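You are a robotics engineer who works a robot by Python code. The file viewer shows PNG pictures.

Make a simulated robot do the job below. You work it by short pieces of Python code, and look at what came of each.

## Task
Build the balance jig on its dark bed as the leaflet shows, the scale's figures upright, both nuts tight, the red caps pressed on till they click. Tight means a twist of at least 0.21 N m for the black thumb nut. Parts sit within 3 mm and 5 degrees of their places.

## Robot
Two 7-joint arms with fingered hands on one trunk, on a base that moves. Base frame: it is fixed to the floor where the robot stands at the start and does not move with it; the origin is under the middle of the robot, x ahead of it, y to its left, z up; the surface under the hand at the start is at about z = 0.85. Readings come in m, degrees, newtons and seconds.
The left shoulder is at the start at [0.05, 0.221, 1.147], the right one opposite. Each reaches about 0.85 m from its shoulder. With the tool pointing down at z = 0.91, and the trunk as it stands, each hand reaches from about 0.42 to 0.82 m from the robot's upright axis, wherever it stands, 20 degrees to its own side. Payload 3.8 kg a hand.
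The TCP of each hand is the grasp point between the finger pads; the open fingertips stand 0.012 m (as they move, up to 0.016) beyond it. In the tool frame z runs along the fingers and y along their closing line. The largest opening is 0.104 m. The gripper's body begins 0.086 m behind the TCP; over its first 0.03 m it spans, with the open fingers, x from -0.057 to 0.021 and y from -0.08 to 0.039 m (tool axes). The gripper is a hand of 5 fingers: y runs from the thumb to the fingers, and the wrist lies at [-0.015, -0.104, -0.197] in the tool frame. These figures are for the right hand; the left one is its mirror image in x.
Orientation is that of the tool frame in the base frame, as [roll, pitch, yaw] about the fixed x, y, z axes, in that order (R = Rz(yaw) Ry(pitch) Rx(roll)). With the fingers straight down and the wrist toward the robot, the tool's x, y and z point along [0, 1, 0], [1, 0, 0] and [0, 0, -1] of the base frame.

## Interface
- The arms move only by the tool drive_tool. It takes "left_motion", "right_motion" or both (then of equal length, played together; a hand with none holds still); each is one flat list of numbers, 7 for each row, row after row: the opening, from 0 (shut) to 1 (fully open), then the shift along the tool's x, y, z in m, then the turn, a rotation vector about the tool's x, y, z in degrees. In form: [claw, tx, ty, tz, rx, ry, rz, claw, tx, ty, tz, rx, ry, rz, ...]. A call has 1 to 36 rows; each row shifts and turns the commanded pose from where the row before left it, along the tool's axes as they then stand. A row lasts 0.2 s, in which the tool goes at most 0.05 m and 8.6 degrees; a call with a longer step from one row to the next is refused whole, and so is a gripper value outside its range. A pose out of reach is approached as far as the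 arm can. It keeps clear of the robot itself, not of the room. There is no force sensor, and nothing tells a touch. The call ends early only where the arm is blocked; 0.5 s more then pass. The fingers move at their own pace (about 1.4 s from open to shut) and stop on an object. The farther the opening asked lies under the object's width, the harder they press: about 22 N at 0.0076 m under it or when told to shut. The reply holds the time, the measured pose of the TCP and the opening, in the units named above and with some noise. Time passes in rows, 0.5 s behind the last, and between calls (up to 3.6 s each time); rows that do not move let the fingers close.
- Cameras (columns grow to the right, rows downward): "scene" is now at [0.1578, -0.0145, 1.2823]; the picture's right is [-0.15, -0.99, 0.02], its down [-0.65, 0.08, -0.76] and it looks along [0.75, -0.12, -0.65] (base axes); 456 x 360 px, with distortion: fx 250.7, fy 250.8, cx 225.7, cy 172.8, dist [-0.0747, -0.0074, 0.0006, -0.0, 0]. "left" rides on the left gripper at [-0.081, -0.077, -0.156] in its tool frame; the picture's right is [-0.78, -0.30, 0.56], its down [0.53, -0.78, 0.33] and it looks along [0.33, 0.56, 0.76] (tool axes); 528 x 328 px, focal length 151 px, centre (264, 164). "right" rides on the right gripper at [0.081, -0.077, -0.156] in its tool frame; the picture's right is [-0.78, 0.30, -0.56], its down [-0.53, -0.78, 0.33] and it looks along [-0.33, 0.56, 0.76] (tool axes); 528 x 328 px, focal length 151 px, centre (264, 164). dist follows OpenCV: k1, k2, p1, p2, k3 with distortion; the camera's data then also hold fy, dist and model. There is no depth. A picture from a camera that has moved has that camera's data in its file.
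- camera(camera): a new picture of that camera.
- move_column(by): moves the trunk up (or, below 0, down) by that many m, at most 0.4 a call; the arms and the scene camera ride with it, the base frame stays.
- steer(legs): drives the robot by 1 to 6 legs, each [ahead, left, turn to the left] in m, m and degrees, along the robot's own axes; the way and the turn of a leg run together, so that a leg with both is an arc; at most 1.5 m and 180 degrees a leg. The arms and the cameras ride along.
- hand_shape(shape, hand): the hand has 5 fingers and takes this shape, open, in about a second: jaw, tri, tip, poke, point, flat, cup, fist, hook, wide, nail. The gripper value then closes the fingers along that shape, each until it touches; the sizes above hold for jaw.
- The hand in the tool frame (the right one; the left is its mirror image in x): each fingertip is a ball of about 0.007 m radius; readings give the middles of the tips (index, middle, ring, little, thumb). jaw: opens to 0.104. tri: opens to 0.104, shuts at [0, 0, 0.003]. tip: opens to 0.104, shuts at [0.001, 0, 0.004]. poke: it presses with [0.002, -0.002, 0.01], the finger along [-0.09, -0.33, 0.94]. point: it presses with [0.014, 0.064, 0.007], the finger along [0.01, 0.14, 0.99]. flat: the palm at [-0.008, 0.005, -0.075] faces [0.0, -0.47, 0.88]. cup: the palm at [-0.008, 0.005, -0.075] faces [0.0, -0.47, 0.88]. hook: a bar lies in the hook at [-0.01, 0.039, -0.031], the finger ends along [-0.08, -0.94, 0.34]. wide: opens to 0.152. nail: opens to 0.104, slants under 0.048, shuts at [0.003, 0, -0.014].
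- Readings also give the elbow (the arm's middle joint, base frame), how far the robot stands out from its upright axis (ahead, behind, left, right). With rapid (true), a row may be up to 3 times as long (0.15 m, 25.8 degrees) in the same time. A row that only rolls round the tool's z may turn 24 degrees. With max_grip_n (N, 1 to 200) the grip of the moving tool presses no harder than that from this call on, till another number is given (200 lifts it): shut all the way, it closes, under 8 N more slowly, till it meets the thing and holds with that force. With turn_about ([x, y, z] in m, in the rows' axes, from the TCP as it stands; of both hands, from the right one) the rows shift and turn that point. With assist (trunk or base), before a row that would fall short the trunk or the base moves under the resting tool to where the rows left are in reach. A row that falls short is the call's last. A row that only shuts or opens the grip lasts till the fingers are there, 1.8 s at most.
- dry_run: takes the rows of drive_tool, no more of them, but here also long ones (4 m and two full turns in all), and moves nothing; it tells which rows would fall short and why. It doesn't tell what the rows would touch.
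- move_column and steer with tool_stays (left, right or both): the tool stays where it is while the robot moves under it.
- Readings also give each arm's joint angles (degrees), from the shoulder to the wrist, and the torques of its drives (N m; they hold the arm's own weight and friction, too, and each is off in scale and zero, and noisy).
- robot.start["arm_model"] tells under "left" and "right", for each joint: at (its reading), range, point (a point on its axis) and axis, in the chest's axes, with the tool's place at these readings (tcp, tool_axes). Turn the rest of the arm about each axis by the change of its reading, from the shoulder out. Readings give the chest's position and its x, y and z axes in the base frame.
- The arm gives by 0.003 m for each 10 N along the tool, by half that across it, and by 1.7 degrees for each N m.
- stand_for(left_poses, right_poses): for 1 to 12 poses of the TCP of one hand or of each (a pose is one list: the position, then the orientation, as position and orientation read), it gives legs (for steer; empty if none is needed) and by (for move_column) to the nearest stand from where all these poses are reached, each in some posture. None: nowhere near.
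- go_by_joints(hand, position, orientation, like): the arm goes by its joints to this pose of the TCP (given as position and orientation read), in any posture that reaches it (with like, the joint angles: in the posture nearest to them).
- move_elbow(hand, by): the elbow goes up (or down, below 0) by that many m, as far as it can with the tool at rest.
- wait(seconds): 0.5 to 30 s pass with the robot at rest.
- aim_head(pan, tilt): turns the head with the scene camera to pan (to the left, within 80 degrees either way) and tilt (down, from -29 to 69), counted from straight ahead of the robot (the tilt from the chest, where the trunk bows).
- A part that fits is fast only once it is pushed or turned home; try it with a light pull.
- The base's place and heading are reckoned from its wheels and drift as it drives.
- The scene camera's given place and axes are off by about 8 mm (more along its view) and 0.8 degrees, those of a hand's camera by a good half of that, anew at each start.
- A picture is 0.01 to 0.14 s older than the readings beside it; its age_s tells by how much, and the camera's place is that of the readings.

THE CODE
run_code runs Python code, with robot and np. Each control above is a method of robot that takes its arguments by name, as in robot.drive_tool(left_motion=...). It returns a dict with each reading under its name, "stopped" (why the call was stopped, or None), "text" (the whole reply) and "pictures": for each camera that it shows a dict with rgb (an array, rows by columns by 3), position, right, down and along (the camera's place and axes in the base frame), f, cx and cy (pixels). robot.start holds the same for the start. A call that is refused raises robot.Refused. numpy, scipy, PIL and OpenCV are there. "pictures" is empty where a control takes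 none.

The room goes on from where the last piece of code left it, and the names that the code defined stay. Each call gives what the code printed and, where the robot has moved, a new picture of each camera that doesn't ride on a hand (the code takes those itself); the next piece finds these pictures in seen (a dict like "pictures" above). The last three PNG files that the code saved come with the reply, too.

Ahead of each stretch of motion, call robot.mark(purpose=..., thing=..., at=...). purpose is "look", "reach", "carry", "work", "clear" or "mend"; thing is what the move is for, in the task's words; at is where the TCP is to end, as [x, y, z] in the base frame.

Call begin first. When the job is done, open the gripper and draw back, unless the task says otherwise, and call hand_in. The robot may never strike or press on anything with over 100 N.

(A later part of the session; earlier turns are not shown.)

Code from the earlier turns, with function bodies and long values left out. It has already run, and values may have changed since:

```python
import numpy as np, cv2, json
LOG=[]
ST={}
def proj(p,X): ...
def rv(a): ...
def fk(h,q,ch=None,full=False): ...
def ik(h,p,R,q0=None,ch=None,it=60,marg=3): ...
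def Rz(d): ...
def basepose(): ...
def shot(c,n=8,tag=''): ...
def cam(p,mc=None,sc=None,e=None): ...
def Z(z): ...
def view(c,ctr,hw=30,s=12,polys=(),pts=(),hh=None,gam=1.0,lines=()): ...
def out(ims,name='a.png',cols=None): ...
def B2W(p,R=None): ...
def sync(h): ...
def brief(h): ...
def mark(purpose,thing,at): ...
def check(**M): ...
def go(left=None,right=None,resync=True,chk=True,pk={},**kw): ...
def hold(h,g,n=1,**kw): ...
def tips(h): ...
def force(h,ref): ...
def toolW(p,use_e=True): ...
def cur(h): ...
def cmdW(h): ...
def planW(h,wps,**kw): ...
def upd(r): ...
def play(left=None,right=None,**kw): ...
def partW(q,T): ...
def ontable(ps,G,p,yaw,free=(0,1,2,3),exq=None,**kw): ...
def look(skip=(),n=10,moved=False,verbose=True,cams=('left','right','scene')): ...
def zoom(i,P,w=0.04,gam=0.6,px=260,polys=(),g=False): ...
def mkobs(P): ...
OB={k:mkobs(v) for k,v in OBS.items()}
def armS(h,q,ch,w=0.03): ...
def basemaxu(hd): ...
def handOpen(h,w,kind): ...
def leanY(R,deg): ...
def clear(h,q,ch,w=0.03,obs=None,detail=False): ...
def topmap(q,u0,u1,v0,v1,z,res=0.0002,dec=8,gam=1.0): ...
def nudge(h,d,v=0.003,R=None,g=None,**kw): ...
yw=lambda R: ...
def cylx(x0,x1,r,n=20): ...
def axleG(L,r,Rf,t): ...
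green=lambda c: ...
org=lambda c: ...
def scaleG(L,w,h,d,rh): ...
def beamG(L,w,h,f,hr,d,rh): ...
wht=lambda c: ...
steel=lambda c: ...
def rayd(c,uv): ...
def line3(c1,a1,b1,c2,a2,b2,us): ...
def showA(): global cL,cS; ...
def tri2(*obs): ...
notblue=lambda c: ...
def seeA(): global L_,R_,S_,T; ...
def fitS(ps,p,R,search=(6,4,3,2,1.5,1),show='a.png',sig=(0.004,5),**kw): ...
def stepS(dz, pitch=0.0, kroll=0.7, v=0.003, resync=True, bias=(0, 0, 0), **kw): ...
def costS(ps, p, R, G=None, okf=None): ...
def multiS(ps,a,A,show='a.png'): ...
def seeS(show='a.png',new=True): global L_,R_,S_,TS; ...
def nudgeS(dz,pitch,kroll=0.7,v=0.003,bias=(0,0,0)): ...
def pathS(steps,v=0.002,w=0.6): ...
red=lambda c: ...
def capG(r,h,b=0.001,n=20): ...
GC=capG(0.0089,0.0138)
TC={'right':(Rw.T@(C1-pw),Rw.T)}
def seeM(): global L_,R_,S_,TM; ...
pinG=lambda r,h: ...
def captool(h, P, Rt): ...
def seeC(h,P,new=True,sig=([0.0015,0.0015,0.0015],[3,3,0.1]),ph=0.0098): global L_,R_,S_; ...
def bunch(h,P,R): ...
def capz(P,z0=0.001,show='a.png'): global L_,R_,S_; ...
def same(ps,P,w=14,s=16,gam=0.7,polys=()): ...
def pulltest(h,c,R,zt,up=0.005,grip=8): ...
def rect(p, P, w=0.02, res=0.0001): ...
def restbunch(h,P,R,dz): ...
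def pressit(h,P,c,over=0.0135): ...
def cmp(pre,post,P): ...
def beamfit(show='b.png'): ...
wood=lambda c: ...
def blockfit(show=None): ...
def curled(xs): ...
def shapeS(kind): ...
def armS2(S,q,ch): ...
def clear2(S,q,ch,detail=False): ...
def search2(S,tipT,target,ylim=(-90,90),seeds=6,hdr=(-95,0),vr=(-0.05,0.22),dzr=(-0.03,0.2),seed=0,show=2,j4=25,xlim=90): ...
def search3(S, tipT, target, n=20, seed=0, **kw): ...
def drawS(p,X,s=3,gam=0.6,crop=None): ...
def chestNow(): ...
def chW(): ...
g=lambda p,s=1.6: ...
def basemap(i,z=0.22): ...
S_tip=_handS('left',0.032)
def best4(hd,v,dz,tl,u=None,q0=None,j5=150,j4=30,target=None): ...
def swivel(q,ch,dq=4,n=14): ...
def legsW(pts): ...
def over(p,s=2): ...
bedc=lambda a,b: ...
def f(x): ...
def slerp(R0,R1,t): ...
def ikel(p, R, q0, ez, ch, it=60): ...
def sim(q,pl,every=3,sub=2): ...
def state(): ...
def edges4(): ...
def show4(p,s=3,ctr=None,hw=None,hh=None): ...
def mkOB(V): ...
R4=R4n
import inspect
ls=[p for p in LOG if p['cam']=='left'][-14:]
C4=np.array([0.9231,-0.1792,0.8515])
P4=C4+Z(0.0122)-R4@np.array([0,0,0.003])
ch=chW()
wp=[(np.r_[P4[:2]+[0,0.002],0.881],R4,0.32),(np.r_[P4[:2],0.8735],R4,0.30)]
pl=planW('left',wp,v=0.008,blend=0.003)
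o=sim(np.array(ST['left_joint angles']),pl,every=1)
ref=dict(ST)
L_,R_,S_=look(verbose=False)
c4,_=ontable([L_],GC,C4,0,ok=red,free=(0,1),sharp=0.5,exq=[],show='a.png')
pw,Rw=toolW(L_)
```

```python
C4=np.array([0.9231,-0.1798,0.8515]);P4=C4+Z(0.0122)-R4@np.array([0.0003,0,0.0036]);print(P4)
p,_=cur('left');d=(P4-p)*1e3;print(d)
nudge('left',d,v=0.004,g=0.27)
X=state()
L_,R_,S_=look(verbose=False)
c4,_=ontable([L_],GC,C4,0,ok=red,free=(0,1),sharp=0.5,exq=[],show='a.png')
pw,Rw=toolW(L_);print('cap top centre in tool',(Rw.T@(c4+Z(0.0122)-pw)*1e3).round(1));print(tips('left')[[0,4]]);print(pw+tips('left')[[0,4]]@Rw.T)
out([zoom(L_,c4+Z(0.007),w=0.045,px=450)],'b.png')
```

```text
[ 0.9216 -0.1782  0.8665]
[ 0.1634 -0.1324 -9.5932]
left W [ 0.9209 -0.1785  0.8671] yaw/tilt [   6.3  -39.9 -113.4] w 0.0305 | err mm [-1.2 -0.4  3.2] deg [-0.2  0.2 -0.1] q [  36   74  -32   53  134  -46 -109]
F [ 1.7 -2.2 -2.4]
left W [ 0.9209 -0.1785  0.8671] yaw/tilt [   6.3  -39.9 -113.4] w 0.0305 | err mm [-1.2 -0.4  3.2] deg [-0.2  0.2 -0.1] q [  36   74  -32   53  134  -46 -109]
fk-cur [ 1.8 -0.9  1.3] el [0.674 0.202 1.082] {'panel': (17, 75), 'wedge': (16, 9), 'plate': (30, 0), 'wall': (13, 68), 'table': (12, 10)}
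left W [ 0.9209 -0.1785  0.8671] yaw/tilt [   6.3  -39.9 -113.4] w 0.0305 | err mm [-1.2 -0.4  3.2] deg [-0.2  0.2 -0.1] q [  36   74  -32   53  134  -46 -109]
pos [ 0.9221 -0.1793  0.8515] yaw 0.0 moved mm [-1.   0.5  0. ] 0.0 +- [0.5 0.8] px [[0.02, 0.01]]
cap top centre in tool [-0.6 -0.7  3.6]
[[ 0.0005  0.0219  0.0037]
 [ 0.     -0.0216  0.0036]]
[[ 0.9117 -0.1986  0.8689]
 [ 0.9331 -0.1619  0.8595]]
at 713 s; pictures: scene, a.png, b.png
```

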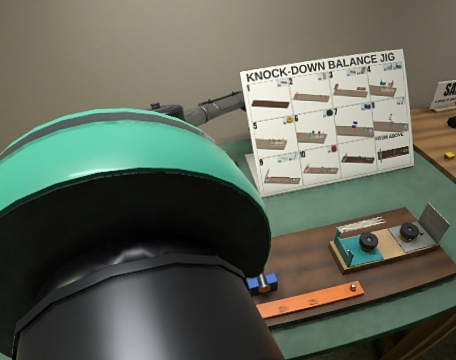

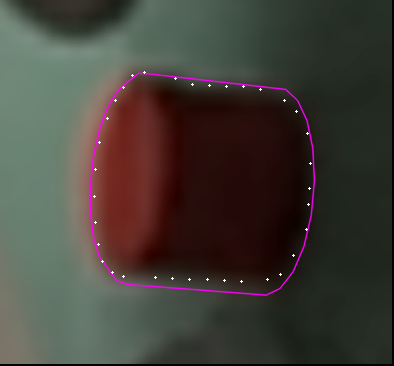

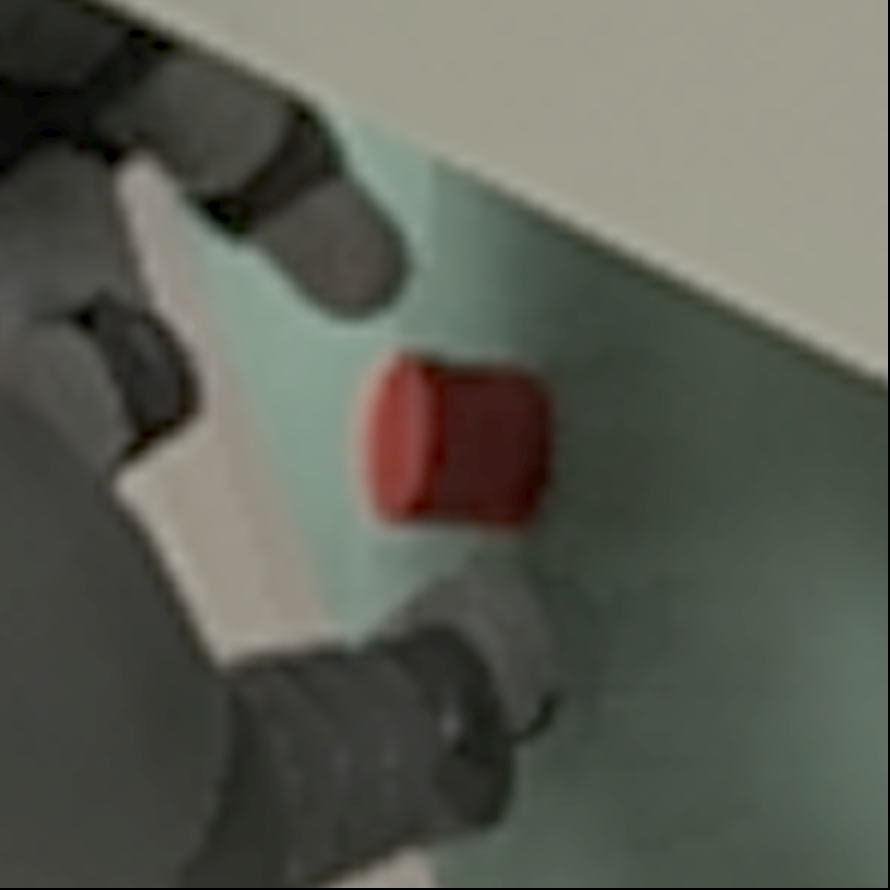

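```python
PRE=(L_,R_,S_)
p,Rc_=cmdW('left');q_=p+np.array([-0.0003,0.0003,-0.0014]);ref=dict(ST)
pl=planW('left',[(q_,Rc_,0.2)],v=0.003,blend=0.001);pl=list(pl)+[(pl[-1][0],pl[-1][1],0.08)]*2
play(left=pl,max_grip_n=10);brief('left');print('F',force('left',ref)[0].round(1))
L_,R_,S_=look(verbose=False)
c4,_=ontable([L_],GC,C4,0,ok=red,free=(0,1),sharp=0.5,exq=[],show='a.png')
pw,Rw=toolW(L_);print('cap top centre in tool',(Rw.T@(c4+Z(0.0122)-pw)*1e3).round(1));print(tips('left')[[0,4]]);print(pw+tips('left')[[0,4]]@Rw.T)
out([zoom(L_,c4+Z(0.007),w=0.045,px=450)],'b.png')
```

```text
left W [ 0.9208 -0.1772  0.864 ] yaw/tilt [   6.3  -39.8 -113.4] w 0.017 | err mm [-1.1  0.6  1.5] deg [-0.1  0.2 -0.2] q [  36   74  -32   53  135  -46 -109]
left W [ 0.9208 -0.1772  0.864 ] yaw/tilt [   6.3  -39.8 -113.4] w 0.017 | err mm [-1.1  0.6  1.5] deg [-0.1  0.2 -0.2] q [  36   74  -32   53  135  -46 -109]
F [ 0.8 -0.8  0.3]
pos [ 0.9248 -0.1735  0.8515] yaw 0.0 moved mm [1.7 6.3 0. ] 0.0 +- [0.7 1.2] px [[0.0, 0.0]]
cap top centre in tool [ 1.7 -5.2  0.1]
[[-0.0009  0.0114  0.0037]
 [ 0.0004 -0.0141  0.0025]]
[[ 0.9158 -0.188   0.8629]
 [ 0.9291 -0.1666  0.8592]]
at 714 s; pictures: scene, a.png, b.png
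```

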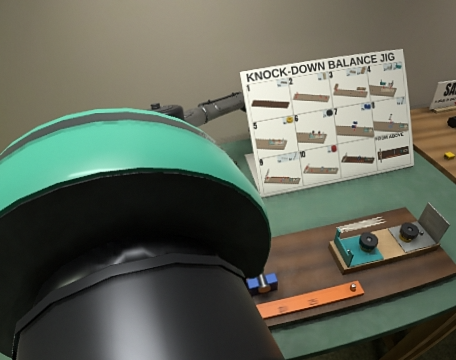

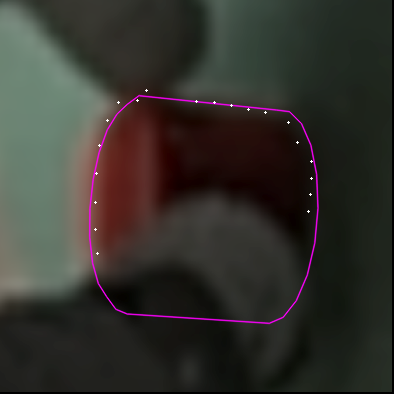

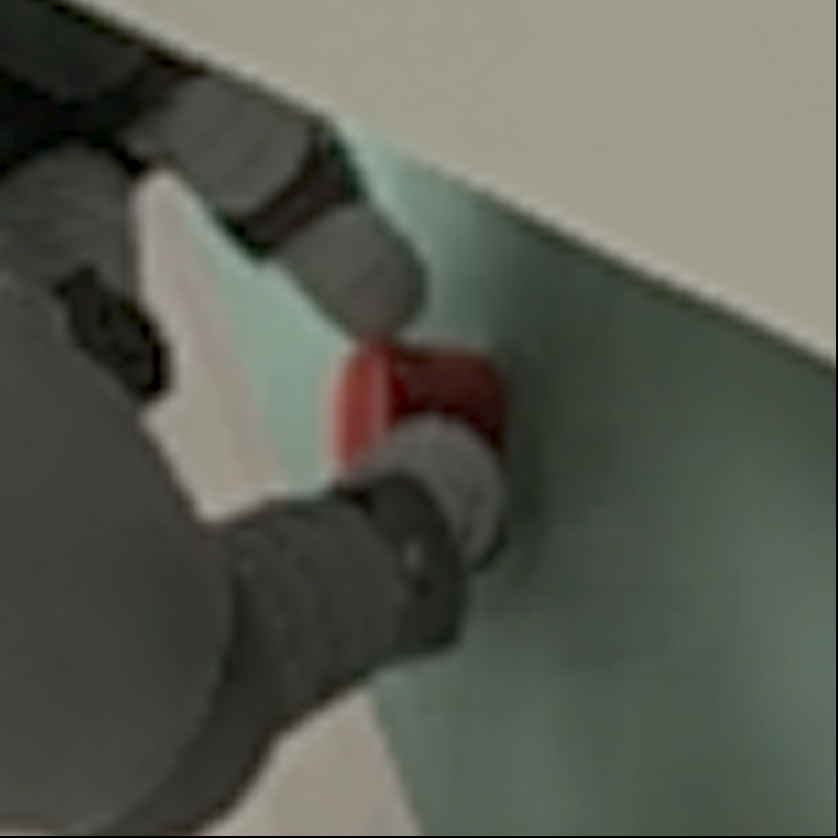

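```python
print('right',tips('right')[[0,1,4]],ST['right_opening'] if 'right_opening' in ST else [k for k in ST])
print('left',tips('left')[[0,4]],ST.get('left_opening'))
def ballpolys(p,h,idx=(0,4),r=0.007):
    pw,Rw=toolW(p);c=cam(p);o=[]
    for t in tips(h)[list(idx)]:
        x=pw+Rw@t;d=x-c['position'];d/=np.linalg.norm(d);a=np.cross(d,[0,0,1]);a/=np.linalg.norm(a);b=np.cross(d,a);th=np.linspace(0,2*np.pi,30)
        o.append(x+r*(np.cos(th)[:,None]*a+np.sin(th)[:,None]*b))
    return o
def cappolys(c,A=np.eye(3)):
    th=np.linspace(0,2*np.pi,30);ci=0.0089*np.c_[np.cos(th),np.sin(th),0*th]
    return [c+ci@A.T,c+(ci+[0,0,0.0138])@A.T]
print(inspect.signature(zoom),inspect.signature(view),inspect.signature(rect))
Lx=shot('left',25)
c=cam(Lx);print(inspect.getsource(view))
```

```text
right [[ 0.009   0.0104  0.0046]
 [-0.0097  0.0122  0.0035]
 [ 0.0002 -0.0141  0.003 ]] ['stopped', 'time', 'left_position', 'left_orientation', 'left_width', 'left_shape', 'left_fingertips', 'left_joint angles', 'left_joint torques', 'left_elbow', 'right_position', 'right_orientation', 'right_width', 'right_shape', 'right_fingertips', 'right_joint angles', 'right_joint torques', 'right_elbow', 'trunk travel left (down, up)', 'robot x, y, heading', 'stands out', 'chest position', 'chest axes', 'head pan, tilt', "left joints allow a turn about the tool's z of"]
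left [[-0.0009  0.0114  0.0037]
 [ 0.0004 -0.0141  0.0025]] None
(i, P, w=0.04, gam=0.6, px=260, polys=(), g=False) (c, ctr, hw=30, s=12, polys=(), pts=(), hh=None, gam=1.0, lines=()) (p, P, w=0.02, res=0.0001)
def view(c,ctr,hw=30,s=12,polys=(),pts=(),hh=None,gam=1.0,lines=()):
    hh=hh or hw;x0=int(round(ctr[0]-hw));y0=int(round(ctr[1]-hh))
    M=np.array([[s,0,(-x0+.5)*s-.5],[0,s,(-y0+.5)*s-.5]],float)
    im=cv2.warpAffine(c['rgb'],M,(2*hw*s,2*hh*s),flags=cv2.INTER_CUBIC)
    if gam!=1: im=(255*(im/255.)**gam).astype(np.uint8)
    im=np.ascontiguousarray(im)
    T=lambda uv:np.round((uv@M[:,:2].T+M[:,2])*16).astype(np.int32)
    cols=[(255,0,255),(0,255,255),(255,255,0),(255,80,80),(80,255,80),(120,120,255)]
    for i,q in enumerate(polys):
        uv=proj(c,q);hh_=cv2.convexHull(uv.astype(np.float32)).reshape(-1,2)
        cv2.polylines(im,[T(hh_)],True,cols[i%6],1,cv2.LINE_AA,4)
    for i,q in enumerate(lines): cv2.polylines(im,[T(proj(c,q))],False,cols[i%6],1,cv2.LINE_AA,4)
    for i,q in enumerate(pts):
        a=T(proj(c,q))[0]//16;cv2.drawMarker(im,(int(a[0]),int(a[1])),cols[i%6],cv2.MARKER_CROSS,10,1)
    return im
at 714 s; pictures: none, as the robot has not moved
```

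```python
print(ST['right_width'],ST['left_width'],TC['right'][0])
pw,Rw=toolW(Lx);mid=pw+Rw@tips('left')[[0,4]].mean(0);cm=np.r_[mid[:2],0.8515];print(cm)
uv=proj(c,mid[None])[0]
ims=[view(c,uv,24,14,gam=0.55),view(c,uv,24,14,lines=ballpolys(Lx,'left')+cappolys(cm),gam=0.55)]
c0=cam(PRE[0]);pw0,Rw0=toolW(PRE[0])
out(ims,'a.png')
```

```text
0.0096 0.017 [-0.001   0.0014  0.0126]
[ 0.9225 -0.1773  0.8515]
at 714 s; pictures: a.png
```

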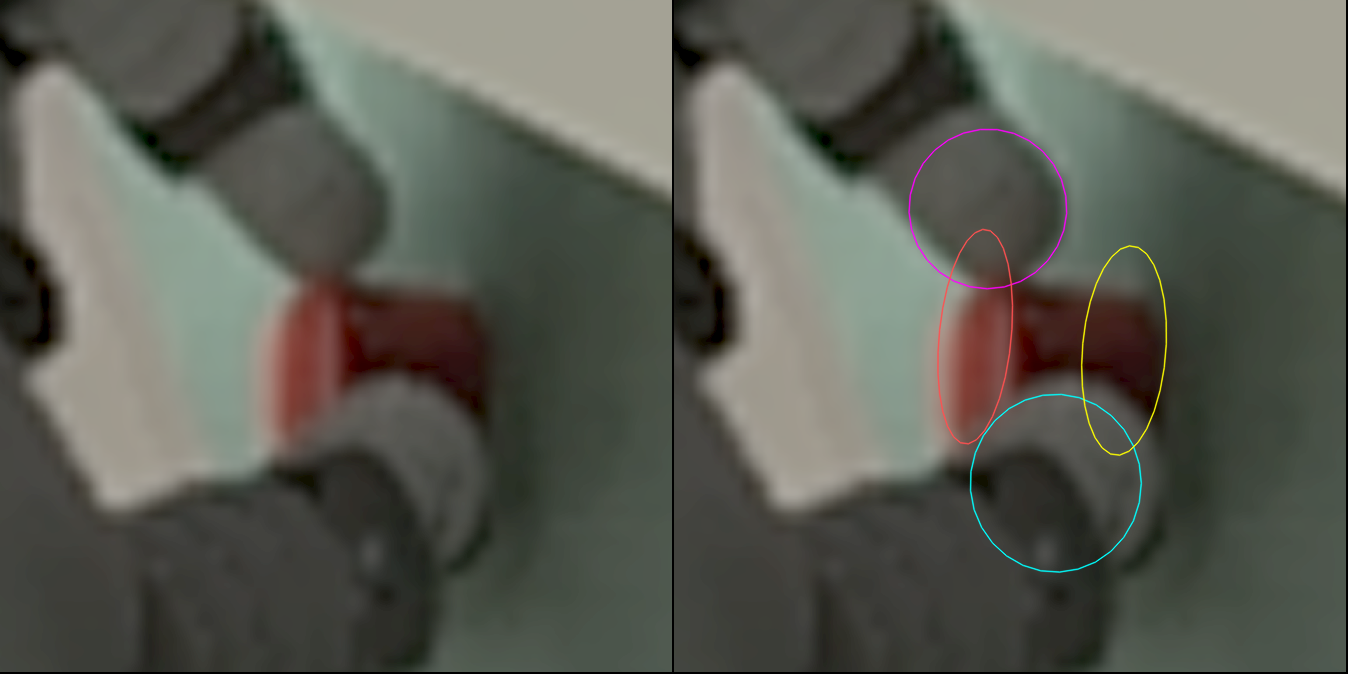

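```python
ch=chW();q0=np.array(ST['left_joint angles']);p0,R0=cur('left')
X,pp,RR,P=armS2(S_tip,q0,ch);print((R0.T@(X[68,:3]-p0)).round(3),X[68],(R0.T@(X[75,:3]-p0)).round(3),X[75],(R0.T@(X[9,:3]-p0)).round(3),X[9])
yh=R0[:,1].copy();yh[2]=0;yh/=np.linalg.norm(yh);xh=np.array([-yh[1],yh[0],0]);print(xh,yh)
pt=p0+0.007*xh-0.001*yh-Z(0.002);print(pt)
import itertools
res=[]
for a,b,c_ in itertools.product((-4,-2,0,2,4),repeat=3):
    Rn=rv(np.radians([a,b,c_]))@R0;q,e=ik('left',pt+(pp-p0),Rn,q0,ch,marg=2);cl=clear2(S_tip,q,ch,True)
    res.append((min(v[0] for k,v in cl.items() if k!='table'),a,b,c_,round(e*1e3,1),round(Rn[2,1],2),q.round().tolist(),cl))
res.sort(key=lambda r:-r[0]+0.15*(abs(r[1])+abs(r[2])+abs(r[3]))+5*r[4])
for r in res[:10]: print(r)
print([r for r in res if r[1:4]==(0,0,0)]);print(clear2(S_tip,q0,ch,True))
```

```text
[ 0.01  -0.119 -0.186] [ 0.9218 -0.0022  0.9984  0.036 ] [-0.053 -0.117 -0.269] [0.8407 0.053  1.0361 0.0305] [-0.009  0.027 -0.079] [ 0.8715 -0.1633  0.9304  0.011 ]
[ 0.8583 -0.5131  0.    ] [-0.5131 -0.8583  0.    ]
[ 0.9274 -0.1799  0.862 ]
(16, -4, 0, 2, np.float64(0.0), np.float64(0.27), [32.0, 73.0, -28.0, 53.0, 140.0, -43.0, -114.0], {'panel': (25, 75), 'wedge': (17, 63), 'plate': (33, 2), 'wall': (16, 68), 'table': (6, 10)})
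(16, -4, -2, 2, np.float64(0.0), np.float64(0.25), [30.0, 74.0, -28.0, 55.0, 141.0, -41.0, -115.0], {'panel': (24, 75), 'wedge': (16, 9), 'plate': (32, 2), 'wall': (21, 68), 'table': (6, 10)})
(15, -2, 0, 2, np.float64(0.0), np.float64(0.24), [34.0, 73.0, -30.0, 52.0, 137.0, -44.0, -111.0], {'panel': (21, 76), 'wedge': (15, 63), 'plate': (32, 2), 'wall': (15, 68), 'table': (7, 10)})
(15, 0, -4, 0, np.float64(0.0), np.float64(0.18), [35.0, 74.0, -31.0, 54.0, 134.0, -43.0, -112.0], {'panel': (15, 75), 'wedge': (15, 9), 'plate': (29, 3), 'wall': (18, 68), 'table': (9, 10)})
(15, -4, -2, 0, np.float64(0.0), np.float64(0.25), [32.0, 73.0, -28.0, 52.0, 140.0, -44.0, -117.0], {'panel': (26, 76), 'wedge': (17, 9), 'plate': (31, 2), 'wall': (15, 68), 'table': (6, 10)})
(15, -2, -4, 0, np.float64(0.0), np.float64(0.2), [32.0, 74.0, -29.0, 54.0, 137.0, -42.0, -115.0], {'panel': (20, 75), 'wedge': (15, 9), 'plate': (30, 3), 'wall': (19, 68), 'table': (8, 10)})
(15, -2, -2, 2, np.float64(0.0), np.float64(0.22), [32.0, 74.0, -30.0, 55.0, 137.0, -41.0, -112.0], {'panel': (19, 75), 'wedge': (15, 63), 'plate': (31, 2), 'wall': (19, 68), 'table': (7, 10)})
(14, -2, -2, 0, np.float64(0.0), np.float64(0.22), [34.0, 73.0, -30.0, 52.0, 136.0, -45.0, -114.0], {'panel': (21, 76), 'wedge': (17, 9), 'plate': (31, 2), 'wall': (14, 68), 'table': (7, 10)})
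(14, -4, -4, 0, np.float64(0.0), np.float64(0.23), [30.0, 74.0, -27.0, 54.0, 141.0, -42.0, -118.0], {'panel': (25, 75), 'wedge': (14, 9), 'plate': (30, 2), 'wall': (20, 68), 'table': (7, 10)})
(14, -4, 0, 4, np.float64(0.0), np.float64(0.27), [30.0, 74.0, -28.0, 55.0, 141.0, -40.0, -112.0], {'panel': (23, 75), 'wedge': (14, 63), 'plate': (33, 2), 'wall': (21, 68), 'table': (6, 10)})
[(8, 0, 0, 0, np.float64(0.0), np.float64(0.21), [39.0, 72.0, -32.0, 49.0, 132.0, -48.0, -110.0], {'panel': (15, 76), 'wedge': (16, 63), 'plate': (31, 2), 'wall': (8, 68), 'table': (8, 10)})]
{'panel': (17, 75), 'wedge': (14, 9), 'plate': (28, 0), 'wall': (14, 68), 'table': (10, 10)}
at 714 s; pictures: none, as the robot has not moved
```

```python
mark('mend','red cap behind the leaflet: centre the pinch',pt)
pc,Rc_=cmdW('left');Rn=rv(np.radians([0,-4,0]))@Rc_
hold('left',0.24,1);ref=dict(ST)
go(left=[(pc+(pt-p0)+Z(0.0007),Rn,0.24)],resync=False,pk=dict(v=0.004,blend=0.001));print('F',force('left',ref)[0].round(1))
X=state()
L_,R_,S_=look(verbose=False)
cA,_=ontable([L_],GC,C4,0,ok=red,free=(0,1),sharp=0.5,exq=[],show=None)
cB,_=ontable([L_],GC,cA,0,ok=red,free=(0,1,2),sharp=0.5,exq=[],show='a.png')
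pw,Rw=toolW(L_);tw=pw+tips('left')[[0,4]]@Rw.T;print(tw,tw.mean(0))
c=cam(L_);uv=proj(c,tw.mean(0)[None])[0]
out([view(c,uv,24,14,gam=0.55),view(c,uv,24,14,lines=ballpolys(L_,'left')+cappolys(cB),gam=0.55)],'b.png')
```

```text
left W [ 0.9207 -0.1775  0.8643] yaw/tilt [   6.3  -39.8 -113.4] w 0.0239 | err mm [-1.2  0.3  1.8] deg [-0.1  0.2 -0.2] q [  36   74  -32   53  135  -46 -109]
left W [ 0.9283 -0.1804  0.8648] yaw/tilt [  10.7  -42.7 -113.7] w 0.0249 | err mm [-0.2  0.1  3.6] deg [-0.1 -0.2 -0.2] q [  35   74  -31   54  134  -43 -112]
F [ 2.4 -2.9 -2.3]
fk-cur [ 0.4 -1.6  1.3] el [0.674 0.204 1.081] {'panel': (15, 75), 'wedge': (15, 9), 'plate': (31, 3), 'wall': (18, 68), 'table': (11, 10)}
left W [ 0.9283 -0.1804  0.8648] yaw/tilt [  10.7  -42.7 -113.7] w 0.0249 | err mm [-0.2  0.1  3.6] deg [-0.1 -0.2 -0.2] q [  35   74  -31   54  134  -43 -112]
pos [ 0.9285 -0.1773  0.8515] yaw 0.0 moved mm [5.4 2.5 0. ] 0.0 +- [0.6 0.9] px [[0.01, 0.0]]
pos [ 0.9389 -0.1962  0.8446] yaw 0.0 moved mm [ 10.5 -18.8  -6.9] 0.0 +- [2.9 5.1 1.9] px [[0.0, 0.0]]
[[ 0.9205 -0.1948  0.8643]
 [ 0.9378 -0.1662  0.8601]] [ 0.9291 -0.1805  0.8622]
at 716 s; pictures: scene, a.png, b.png
```

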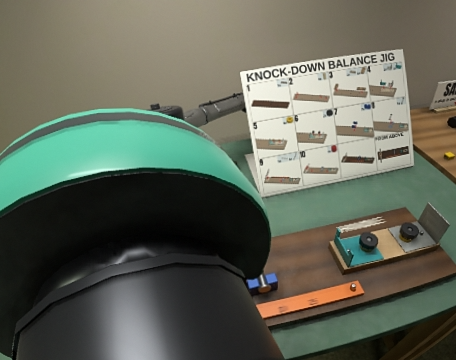

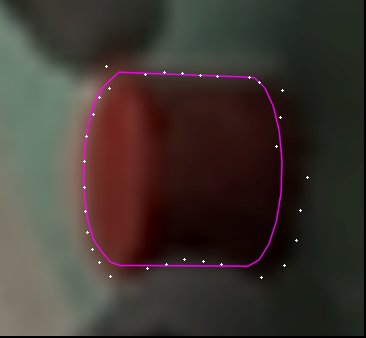

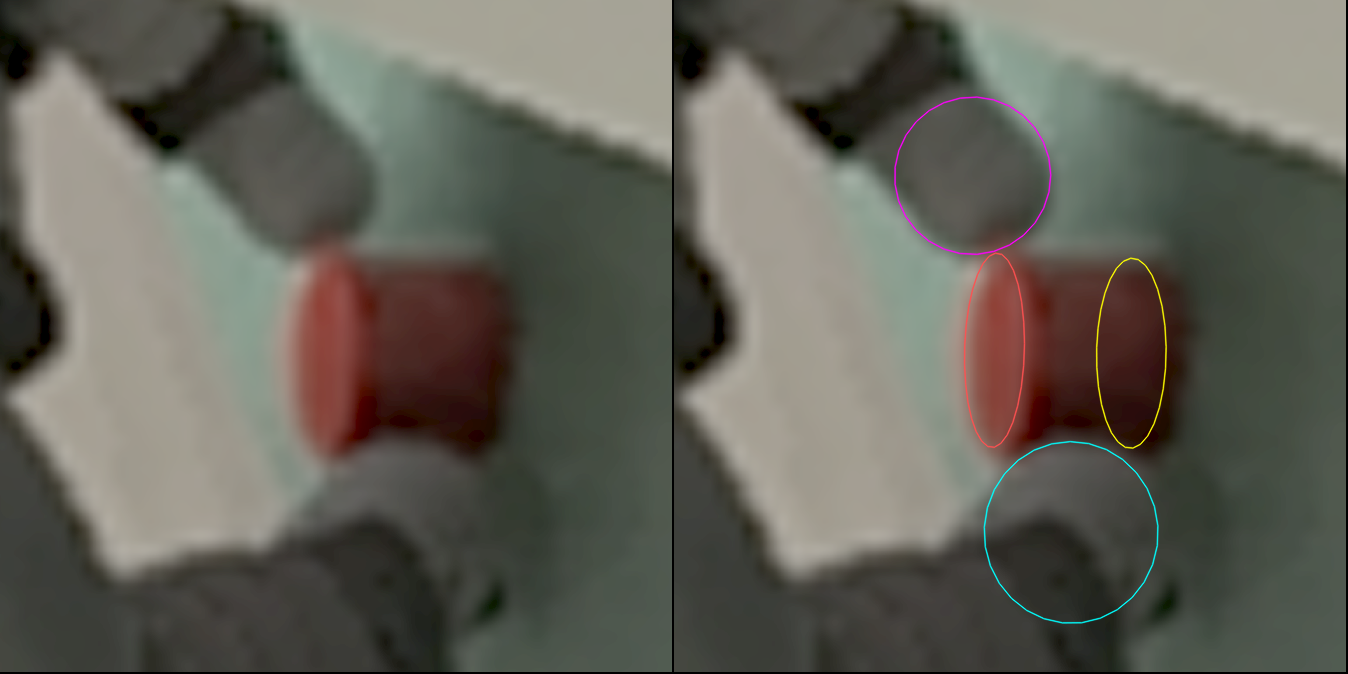

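```python
mark('reach','red cap behind the leaflet',cur('left')[0])
p,Rc_=cmdW('left');q_=p+np.array([0,-0.0004,-0.0003]);ref=dict(ST)
pl=planW('left',[(q_,Rc_,0.2)],v=0.003,blend=0.001);pl=list(pl)+[(pl[-1][0],pl[-1][1],0.08)]*2
play(left=pl,max_grip_n=10);print('F',force('left',ref)[0].round(1))
L_,R_,S_=look(verbose=False)
pw,Rw=toolW(L_);t=tips('left')[[0,4]];tw=pw+t@Rw.T;print(t,np.linalg.norm(t[0]-t[1]),tw,tw.mean(0))
c=cam(L_);uv=proj(c,tw.mean(0)[None])[0];cm=np.r_[tw.mean(0)[:2],0.8503]
out([view(c,uv,24,14,gam=0.55),view(c,uv,24,14,lines=ballpolys(L_,'left')+cappolys(cm),gam=0.55)],'b.png')
```

```text
left W [ 0.9278 -0.1803  0.8643] yaw/tilt [  10.6  -42.6 -113.7] w 0.0196 | err mm [-0.6  0.6  3.4] deg [-0.1 -0.2 -0.2] q [  34   74  -31   54  134  -43 -112]
F [-1.9  2.1  0.4]
[[-0.0012  0.0118  0.0031]
 [ 0.0001 -0.015   0.0019]] 0.026858332040541905 [[ 0.9222 -0.1911  0.8632]
 [ 0.9365 -0.1686  0.8603]] [ 0.9293 -0.1799  0.8617]
at 718 s; pictures: scene, b.png
```

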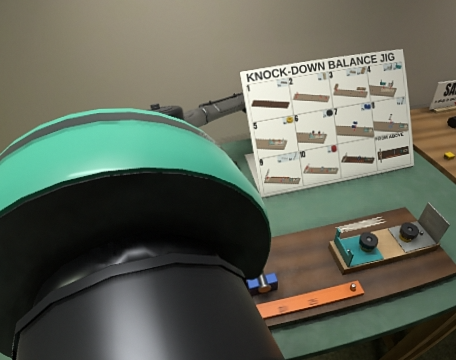

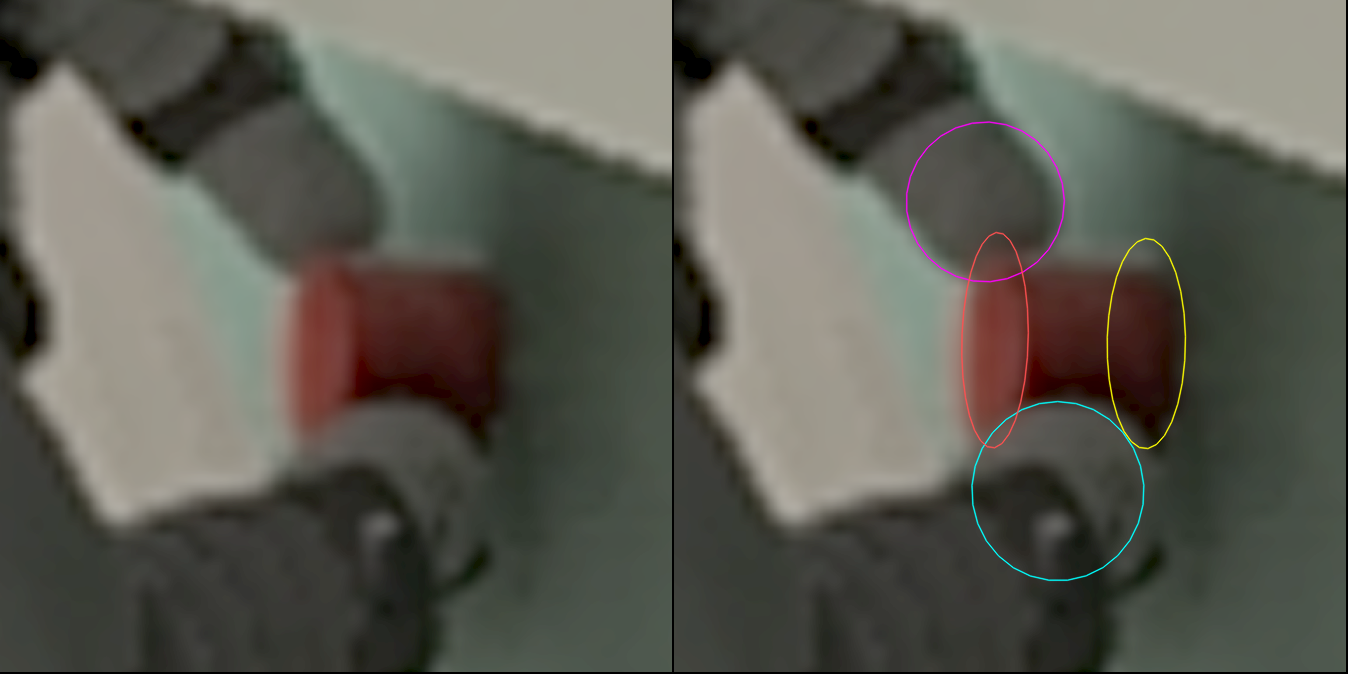

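```python
pw,Rw=toolW(L_);cb=cm+0.0018*np.array([0.89,0.45,0])+0.002*np.array([0.45,-0.89,0])-Z(0.001)
TC['left']=(Rw.T@(cb-pw),Rw.T@np.eye(3));print(TC['left'][0]);LG4=L_
ch=chW();sync('left');p0,R0=cur('left')
wp=[(p0+Z(0.010),R0,0.08),(np.array([0.9215,-0.160,0.893]),R4,0.08)]
pl=planW('left',wp,v=0.008,blend=0.004);o=sim(np.array(ST['left_joint angles']),pl,every=1);ok=check(left=pl);print(ok)
if ok:
    mark('carry','red cap, out from behind the leaflet',[0.9215,-0.16,0.893])
    play(left=pl);X=state();L_,R_,S_=look(verbose=False)
    pw,Rw=toolW(L_);t=tips('left')[[0,4]];print(t)
    a,A=partW(L_,TC['left']);c=cam(L_);uv=proj(c,(a+Z(0.008))[None])[0]
    out([view(c,uv,24,14,gam=0.55),view(c,uv,24,14,lines=ballpolys(L_,'left')+cappolys(a,A),gam=0.55)],'b.png')
```

```text
[-0.0055 -0.0042  0.0139]
0 [ 0.928 -0.18   0.868] [  34.   75.  -31.   55.  134.  -43. -112.] 0.1 15 [0.67 0.21 1.08]
1 [ 0.928 -0.18   0.874] [  34.   75.  -31.   56.  134.  -43. -111.] 0.1 14 [0.68 0.21 1.09]
2 [ 0.926 -0.175  0.879] [  33.   77.  -31.   57.  136.  -43. -110.] 0.0 16 [0.68 0.21 1.09]
3 [ 0.925 -0.17   0.883] [  31.   78.  -30.   58.  137.  -43. -110.] 0.0 17 [0.68 0.22 1.1 ]
4 [ 0.923 -0.166  0.888] [  30.   80.  -30.   59.  139.  -44. -109.] 0.0 16 [0.68 0.22 1.1 ]
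5 [ 0.922 -0.162  0.891] [  29.   81.  -29.   59.  141.  -44. -109.] 0.2 15 [0.68 0.22 1.11]
6 [ 0.922 -0.16   0.893] [  28.   81.  -29.   59.  141.  -44. -109.] 0.1 15 [0.68 0.23 1.11]
True
left W [ 0.9221 -0.1608  0.8905] yaw/tilt [   6.5  -39.7 -113.2] w 0.0167 | err mm [ 0.6 -0.8 -2.5] deg [-0.   0.2  0.1] q [  29   80  -29   59  140  -45 -108]
fk-cur [-0.1 -1.2  1.3] el [0.678 0.224 1.105] {'panel': (24, 75), 'wedge': (22, 9), 'plate': (48, 0), 'wall': (14, 68), 'table': (36, 10)}
left W [ 0.9221 -0.1608  0.8905] yaw/tilt [   6.5  -39.7 -113.2] w 0.0167 | err mm [ 0.6 -0.8 -2.5] deg [-0.   0.2  0.1] q [  29   80  -29   59  140  -45 -108]
[[-0.0006  0.0135  0.0021]
 [ 0.0001 -0.015   0.0019]]
at 720 s; pictures: scene, b.png
```

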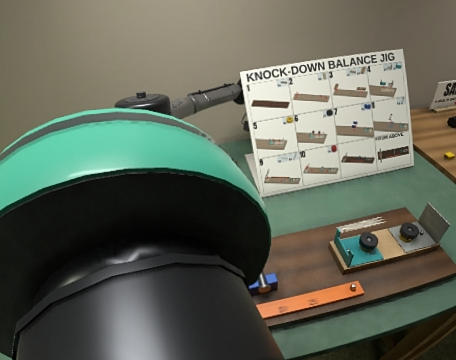

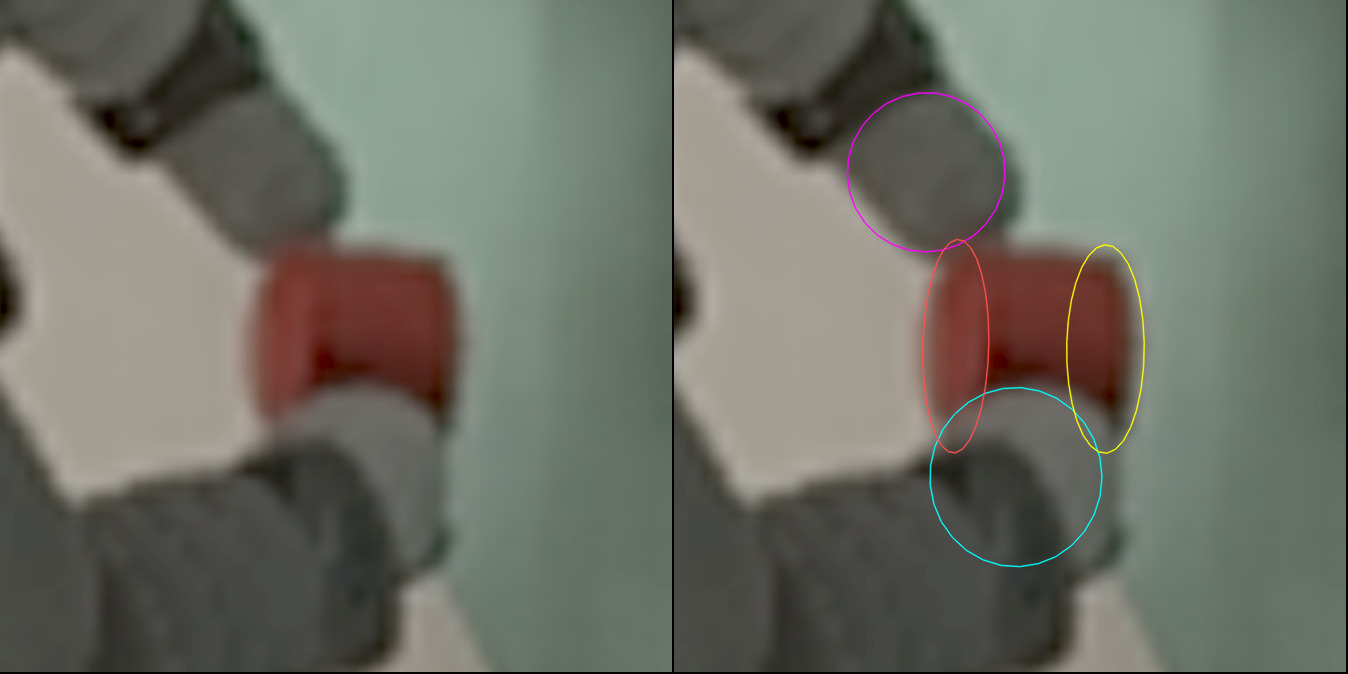

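```python
r=upd(robot.move_elbow(hand='left',by=0.04));print(r['stopped'],r['text'][:200]);X=state()
ch=chW();sync('left')
wp=[(np.array([0.92,-0.122,0.934]),R4,0.08),(np.array([0.916,0,0.936]),R4,0.08),(np.array([0.905,0.05,0.936]),R4,0.08)]
pl=planW('left',wp,v=0.012,blend=0.01);o=sim(np.array(ST['left_joint angles']),pl,every=1);print(check(left=pl))
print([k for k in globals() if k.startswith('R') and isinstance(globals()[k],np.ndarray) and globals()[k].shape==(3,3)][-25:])
```

```text
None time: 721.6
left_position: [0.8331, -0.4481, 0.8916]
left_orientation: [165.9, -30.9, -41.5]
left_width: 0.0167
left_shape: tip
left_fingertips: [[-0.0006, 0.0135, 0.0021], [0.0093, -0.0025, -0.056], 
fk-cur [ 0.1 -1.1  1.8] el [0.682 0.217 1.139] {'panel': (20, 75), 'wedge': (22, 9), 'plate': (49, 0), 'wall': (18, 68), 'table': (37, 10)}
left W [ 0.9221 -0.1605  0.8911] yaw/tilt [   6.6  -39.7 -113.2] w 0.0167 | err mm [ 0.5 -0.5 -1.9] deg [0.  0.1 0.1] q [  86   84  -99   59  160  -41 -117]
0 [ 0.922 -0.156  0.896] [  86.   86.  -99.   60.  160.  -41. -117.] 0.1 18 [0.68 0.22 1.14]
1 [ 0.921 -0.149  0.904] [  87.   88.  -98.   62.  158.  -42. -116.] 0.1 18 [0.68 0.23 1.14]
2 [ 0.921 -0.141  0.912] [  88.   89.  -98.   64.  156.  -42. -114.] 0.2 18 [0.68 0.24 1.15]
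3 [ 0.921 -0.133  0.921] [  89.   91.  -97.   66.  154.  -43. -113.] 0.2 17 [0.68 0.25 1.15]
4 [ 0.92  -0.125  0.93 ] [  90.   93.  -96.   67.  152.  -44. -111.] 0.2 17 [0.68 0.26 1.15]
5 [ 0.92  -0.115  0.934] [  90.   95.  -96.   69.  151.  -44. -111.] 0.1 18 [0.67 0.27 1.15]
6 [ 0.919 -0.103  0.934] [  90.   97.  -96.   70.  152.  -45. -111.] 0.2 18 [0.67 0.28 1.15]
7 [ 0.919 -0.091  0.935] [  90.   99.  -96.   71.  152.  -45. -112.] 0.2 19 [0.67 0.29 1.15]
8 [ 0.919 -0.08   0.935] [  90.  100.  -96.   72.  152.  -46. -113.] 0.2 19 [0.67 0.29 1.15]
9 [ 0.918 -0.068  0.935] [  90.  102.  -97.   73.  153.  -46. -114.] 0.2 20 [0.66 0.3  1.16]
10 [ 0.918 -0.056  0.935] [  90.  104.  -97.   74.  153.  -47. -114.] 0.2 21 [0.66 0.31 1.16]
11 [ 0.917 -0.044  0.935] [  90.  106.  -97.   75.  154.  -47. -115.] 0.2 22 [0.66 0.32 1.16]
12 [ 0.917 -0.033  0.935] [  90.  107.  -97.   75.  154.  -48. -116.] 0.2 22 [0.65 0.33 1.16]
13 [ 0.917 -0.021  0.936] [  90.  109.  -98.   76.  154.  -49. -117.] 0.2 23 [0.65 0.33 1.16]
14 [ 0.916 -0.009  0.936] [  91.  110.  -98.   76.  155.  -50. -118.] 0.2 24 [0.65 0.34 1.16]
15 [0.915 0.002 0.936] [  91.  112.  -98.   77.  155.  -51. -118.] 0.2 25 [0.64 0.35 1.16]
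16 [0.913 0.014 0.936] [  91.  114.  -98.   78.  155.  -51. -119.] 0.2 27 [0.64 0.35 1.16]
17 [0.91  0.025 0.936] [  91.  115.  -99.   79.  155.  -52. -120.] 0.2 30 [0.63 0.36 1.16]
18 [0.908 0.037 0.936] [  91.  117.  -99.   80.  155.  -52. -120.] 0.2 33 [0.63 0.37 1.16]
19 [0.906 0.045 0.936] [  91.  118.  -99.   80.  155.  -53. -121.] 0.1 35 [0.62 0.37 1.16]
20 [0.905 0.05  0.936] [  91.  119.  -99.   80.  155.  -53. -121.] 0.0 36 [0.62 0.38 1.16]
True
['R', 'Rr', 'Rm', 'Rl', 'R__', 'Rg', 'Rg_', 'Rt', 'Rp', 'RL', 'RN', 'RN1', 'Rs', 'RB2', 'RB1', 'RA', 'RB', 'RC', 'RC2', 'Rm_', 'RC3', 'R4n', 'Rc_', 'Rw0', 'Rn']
at 722 s; pictures: scene
```

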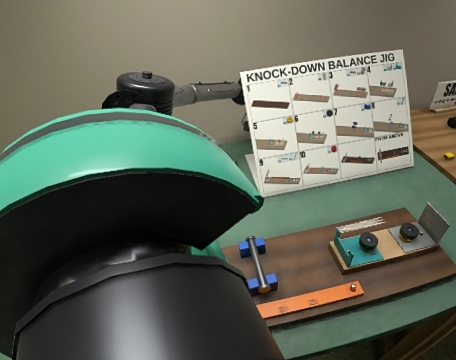

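```python
for p in [p for p in LOG if p['cam']=='left' and p['id'] in(583,589,592,595)]:
    a,A=toolW(p);print(p['id'],a.round(3),A.round(2).tolist(),[k for k in p][:30])
for n in('RA','RB','RC','RC2','RC3','R4n','DOWN'): print(n,globals()[n].round(2).tolist())
print(OB.keys())
print(cur('right'),TC['right']);print(TC['left'][1].round(2));print(basepose(),ST['trunk travel left (down, up)'],ST['chest position'])
```

```text
583 [0.617 0.438 0.989] [[0.91, 0.42, -0.0], [0.42, -0.91, -0.0], [-0.0, 0.0, -1.0]] ['position', 'right', 'down', 'along', 'f', 'cx', 'cy', 'age_s', 'rgb', 'cam', 'tag', 'st', 'id', 'stand', '_R', 'e']
589 [ 0.445 -0.206  0.99 ] [[0.64, -0.77, -0.0], [-0.77, -0.64, 0.0], [-0.0, 0.0, -1.0]] ['position', 'right', 'down', 'along', 'f', 'cx', 'cy', 'age_s', 'rgb', 'cam', 'tag', 'st', 'id', 'stand', '_R', 'e']
592 [0.906 0.051 0.937] [[0.74, -0.53, 0.41], [-0.33, -0.82, -0.47], [0.58, 0.21, -0.78]] ['position', 'right', 'down', 'along', 'f', 'cx', 'cy', 'age_s', 'rgb', 'cam', 'tag', 'st', 'id', 'stand', '_R', 'e']
595 [ 0.919 -0.073  0.935] [[0.79, -0.49, 0.37], [-0.34, -0.85, -0.42], [0.52, 0.2, -0.83]] ['position', 'right', 'down', 'along', 'f', 'cx', 'cy', 'age_s', 'rgb', 'cam', 'tag', 'st', 'id', 'stand', '_R', 'e']
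RA [[1.0, 0.01, 0.0], [0.01, -1.0, -0.0], [0.0, 0.0, -1.0]]
RB [[0.98, -0.03, 0.17], [-0.03, -1.0, -0.0], [0.17, 0.0, -0.98]]
RC [[-0.31, 0.95, 0.0], [0.95, 0.31, 0.0], [0.0, 0.0, -1.0]]
RC2 [[0.42, 0.91, 0.0], [0.91, -0.42, -0.0], [0.0, 0.0, -1.0]]
RC3 [[0.62, 0.79, 0.0], [0.79, -0.62, -0.0], [0.0, 0.0, -1.0]]
R4n [[0.79, -0.5, 0.36], [-0.34, -0.84, -0.42], [0.52, 0.21, -0.83]]
DOWN [[0.0, 1.0, 0.0], [1.0, -0.0, -0.0], [0.0, 0.0, -1.0]]
dict_keys(['panel', 'wedge', 'plate', 'wall', 'table'])
(array([ 0.1251, -0.277 ,  1.0005]), array([[ 0.9031,  0.4294, -0.0022],
       [ 0.4294, -0.9031,  0.0036],
       [-0.0005, -0.0042, -1.    ]])) (array([-0.001 ,  0.0014,  0.0126]), array([[ 0.6159,  0.7878, -0.0023],
       [ 0.7878, -0.6159, -0.0001],
       [-0.0015, -0.0017, -1.    ]]))
[[ 0.75 -0.34  0.57]
 [-0.52 -0.84  0.17]
 [ 0.42 -0.42 -0.8 ]]
(array([0.2233, 0.1177, 0.    ]), -93.1) [-0.231, 0.225] [0.2202, 0.1067, 1.1597]
at 722 s; pictures: none, as the robot has not moved
```

```python
AM=robot.start['arm_model']['left'];print([j['range'] for j in AM['joints']] if 'joints' in AM else AM)
def Rplace(xh):
    # tool orientation with the cap's axis upright and the tool's x (horizontal part) at azimuth xh
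    R=TC['left'][1].T;a=np.degrees(np.arctan2(R[1,0],R[0,0]));return Rz(xh-a)@R
print(Rplace(0).round(2))
p589=[p for p in LOG if p['id']==589][0];print(p589['st']['left_joint angles'])
```

```text
{'at': [76.94, 38.53, -37.52, 105.39, 50.3, -105.6, 40.44], 'range': [[-66.0, 170.0], [-23.0, 147.0], [-147.0, 147.0], [2.0, 144.0], [-164.0, 164.0], [-115.0, 115.0], [-172.0, 172.0]], 'point': [[0.0397, 0.1521, 0.0002], [0.0397, 0.2211, 0.0002], [0.1064, 0.2757, -0.0152], [0.2784, 0.3889, -0.031], [0.3388, 0.3374, 0.0438], [0.4116, 0.1981, 0.2019], [0.4506, 0.1981, 0.1631]], 'axis': [[0.0, -1.0, 0.0], [0.2258, 0.0, 0.9742], [-0.7621, -0.623, 0.1766], [0.3438, -0.6204, -0.7049], [-0.3268, 0.6246, -0.7092], [-0.4577, -0.7612, -0.4595], [-0.7085, 0.0, 0.7057]], 'slides': [False, False, False, False, False, False, False], 'tcp': [0.5429, 0.1831, 0.0214], 'tool_axes': [[0.0, 1.0, -0.0001], [0.99, 0.0001, 0.1411], [0.1411, -0.0001, -0.99]]}
[[ 0.82 -0.12  0.56]
 [ 0.   -0.98 -0.21]
 [ 0.57  0.17 -0.8 ]]
[102.1, 70.6, -89.2, 116.5, 107.0, -59.2, -22.4]
at 722 s; pictures: none, as the robot has not moved
```

```python
ch=chW();sync('left');q0=np.array(ST['left_joint angles'])
R592=toolW([p for p in LOG if p['id']==592][0])[1]
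def rel2W(x,y,z,hd=-74.8,b=(0.1657,0.1862)): return np.r_[b,0]+Rz(hd)@np.array([x,y,z])
for xh,ux in((0,0.395),(20,0.395),(40,0.395),(0,0.46),(20,0.46),(40,0.46),(60,0.46)):
    Re=Rplace(xh-74.8);pe=rel2W(ux,0.177,1.0)
    wp=[(np.array([0.92,-0.122,0.934]),R4,0.08),(np.array([0.916,0,0.936]),R4,0.08),(np.array([0.905,0.05,0.936]),R4,0.08),(np.array([0.85,0.10,0.945]),R4,0.08),(np.array([0.745,0.095,0.975]),slerp(R4,Re,0.2),0.08),(np.array([0.60,-0.025,0.99]),slerp(R4,Re,0.6),0.08),(pe,Re,0.08)]
    pl=planW('left',wp,v=0.025,blend=0.02);o=sim(q0,pl,every=0)
    cl=[min(v[0] for k,v in clear2(S_tip,q,ch,True).items()) for q in o]
    qp,e=ik('left',pe-Z(0.105),Re,o[-1],ch)
    print(xh,ux,pe.round(3),len(pl),'min cl',min(cl),int(np.argmin(cl)),'end',o[-1].round(),'place',qp.round(),round(e*1e3,1),'el',(Rz(74.8)@(fk('left',qp,ch,True)[2][3]-np.r_[0.1657,0.1862,0])).round(2))
    print('   ',cl)
```

```text
0 0.395 [ 0.44  -0.149  1.   ] 34 min cl 17 1 end [ 52. 100. -48. 138. 130. -33. -89.] place [  44.   94.  -60.  134.  125.  -22. -101.] 0.0 el [0.07 0.51 1.16]
    [18, 17, 17, 19, 20, 21, 23, 26, 31, 41, 57, 66, 62, 54, 47, 46, 48, 50, 58, 57, 60, 68, 82, 98, 114, 131, 137, 138, 139, 141, 142, 143, 144, 145]
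20 0.395 [ 0.44  -0.149  1.   ] 34 min cl 17 1 end [ 147.   99. -138.  141.   92.  -40.  -45.] place [ 126.   96. -144.  141.   59.  -19.  -31.] 12.1 el [0.05 0.51 1.13]
    [18, 17, 17, 19, 20, 21, 23, 26, 31, 41, 57, 66, 62, 54, 46, 44, 41, 40, 48, 49, 50, 66, 84, 102, 113, 124, 135, 122, 100, 95, 107, 139, 144, 145]
40 0.395 [ 0.44  -0.149  1.   ] 34 min cl 17 1 end [ 141.   83. -131.  141.   66.  -44.    1.] place [ 109.   83. -131.  141.   10.  -33.   33.] 44.3 el [0.11 0.51 1.15]
    [18, 17, 17, 19, 20, 21, 23, 26, 31, 41, 57, 66, 62, 53, 46, 41, 35, 31, 39, 40, 45, 59, 78, 90, 100, 110, 121, 137, 139, 142, 145, 148, 150, 151]
0 0.46 [ 0.457 -0.211  1.   ] 35 min cl 17 1 end [ 56.  84. -48. 125. 118. -42. -80.] place [ 46.  81. -56. 121. 117. -31. -93.] 0.0 el [0.11 0.5  1.11]
    [18, 17, 17, 19, 20, 21, 23, 26, 31, 42, 59, 66, 61, 54, 46, 46, 48, 51, 60, 57, 61, 71, 85, 102, 117, 130, 130, 132, 137, 140, 141, 142, 143, 144, 145]
20 0.46 [ 0.457 -0.211  1.   ] 35 min cl 17 1 end [ 132.   87. -126.  136.   82.  -30.  -33.] place [ 118.   82. -134.  132.   51.  -15.  -14.] 0.0 el [0.12 0.5  1.16]
    [18, 17, 17, 19, 20, 21, 23, 26, 31, 42, 59, 66, 61, 53, 45, 44, 41, 41, 51, 49, 52, 70, 88, 105, 115, 126, 136, 137, 138, 140, 141, 142, 143, 144, 145]
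40 0.46 [ 0.457 -0.211  1.   ] 35 min cl 17 1 end [ 137.   78. -131.  141.   47.  -42.   17.] place [ 118.   75. -136.  139.   10.  -38.   40.] 0.0 el [0.15 0.5  1.17]
    [18, 17, 17, 19, 20, 21, 23, 26, 31, 42, 59, 66, 61, 52, 45, 40, 34, 31, 42, 40, 48, 65, 83, 92, 102, 112, 124, 136, 135, 141, 142, 143, 144, 145, 145]
60 0.46 [ 0.457 -0.211  1.   ] 35 min cl 14 28 end [ 140.   60. -132.  141.   39.  -63.   51.] place [ 122.   56. -140.  140.   11.  -65.   67.] 0.1 el [0.22 0.45 1.21]
    [18, 17, 17, 19, 20, 21, 23, 26, 31, 42, 59, 66, 61, 51, 44, 36, 27, 22, 33, 36, 48, 61, 72, 80, 65, 31, 18, 16, 14, 147, 147, 147, 146, 146, 146]
at 722 s; pictures: none, as the robot has not moved
```

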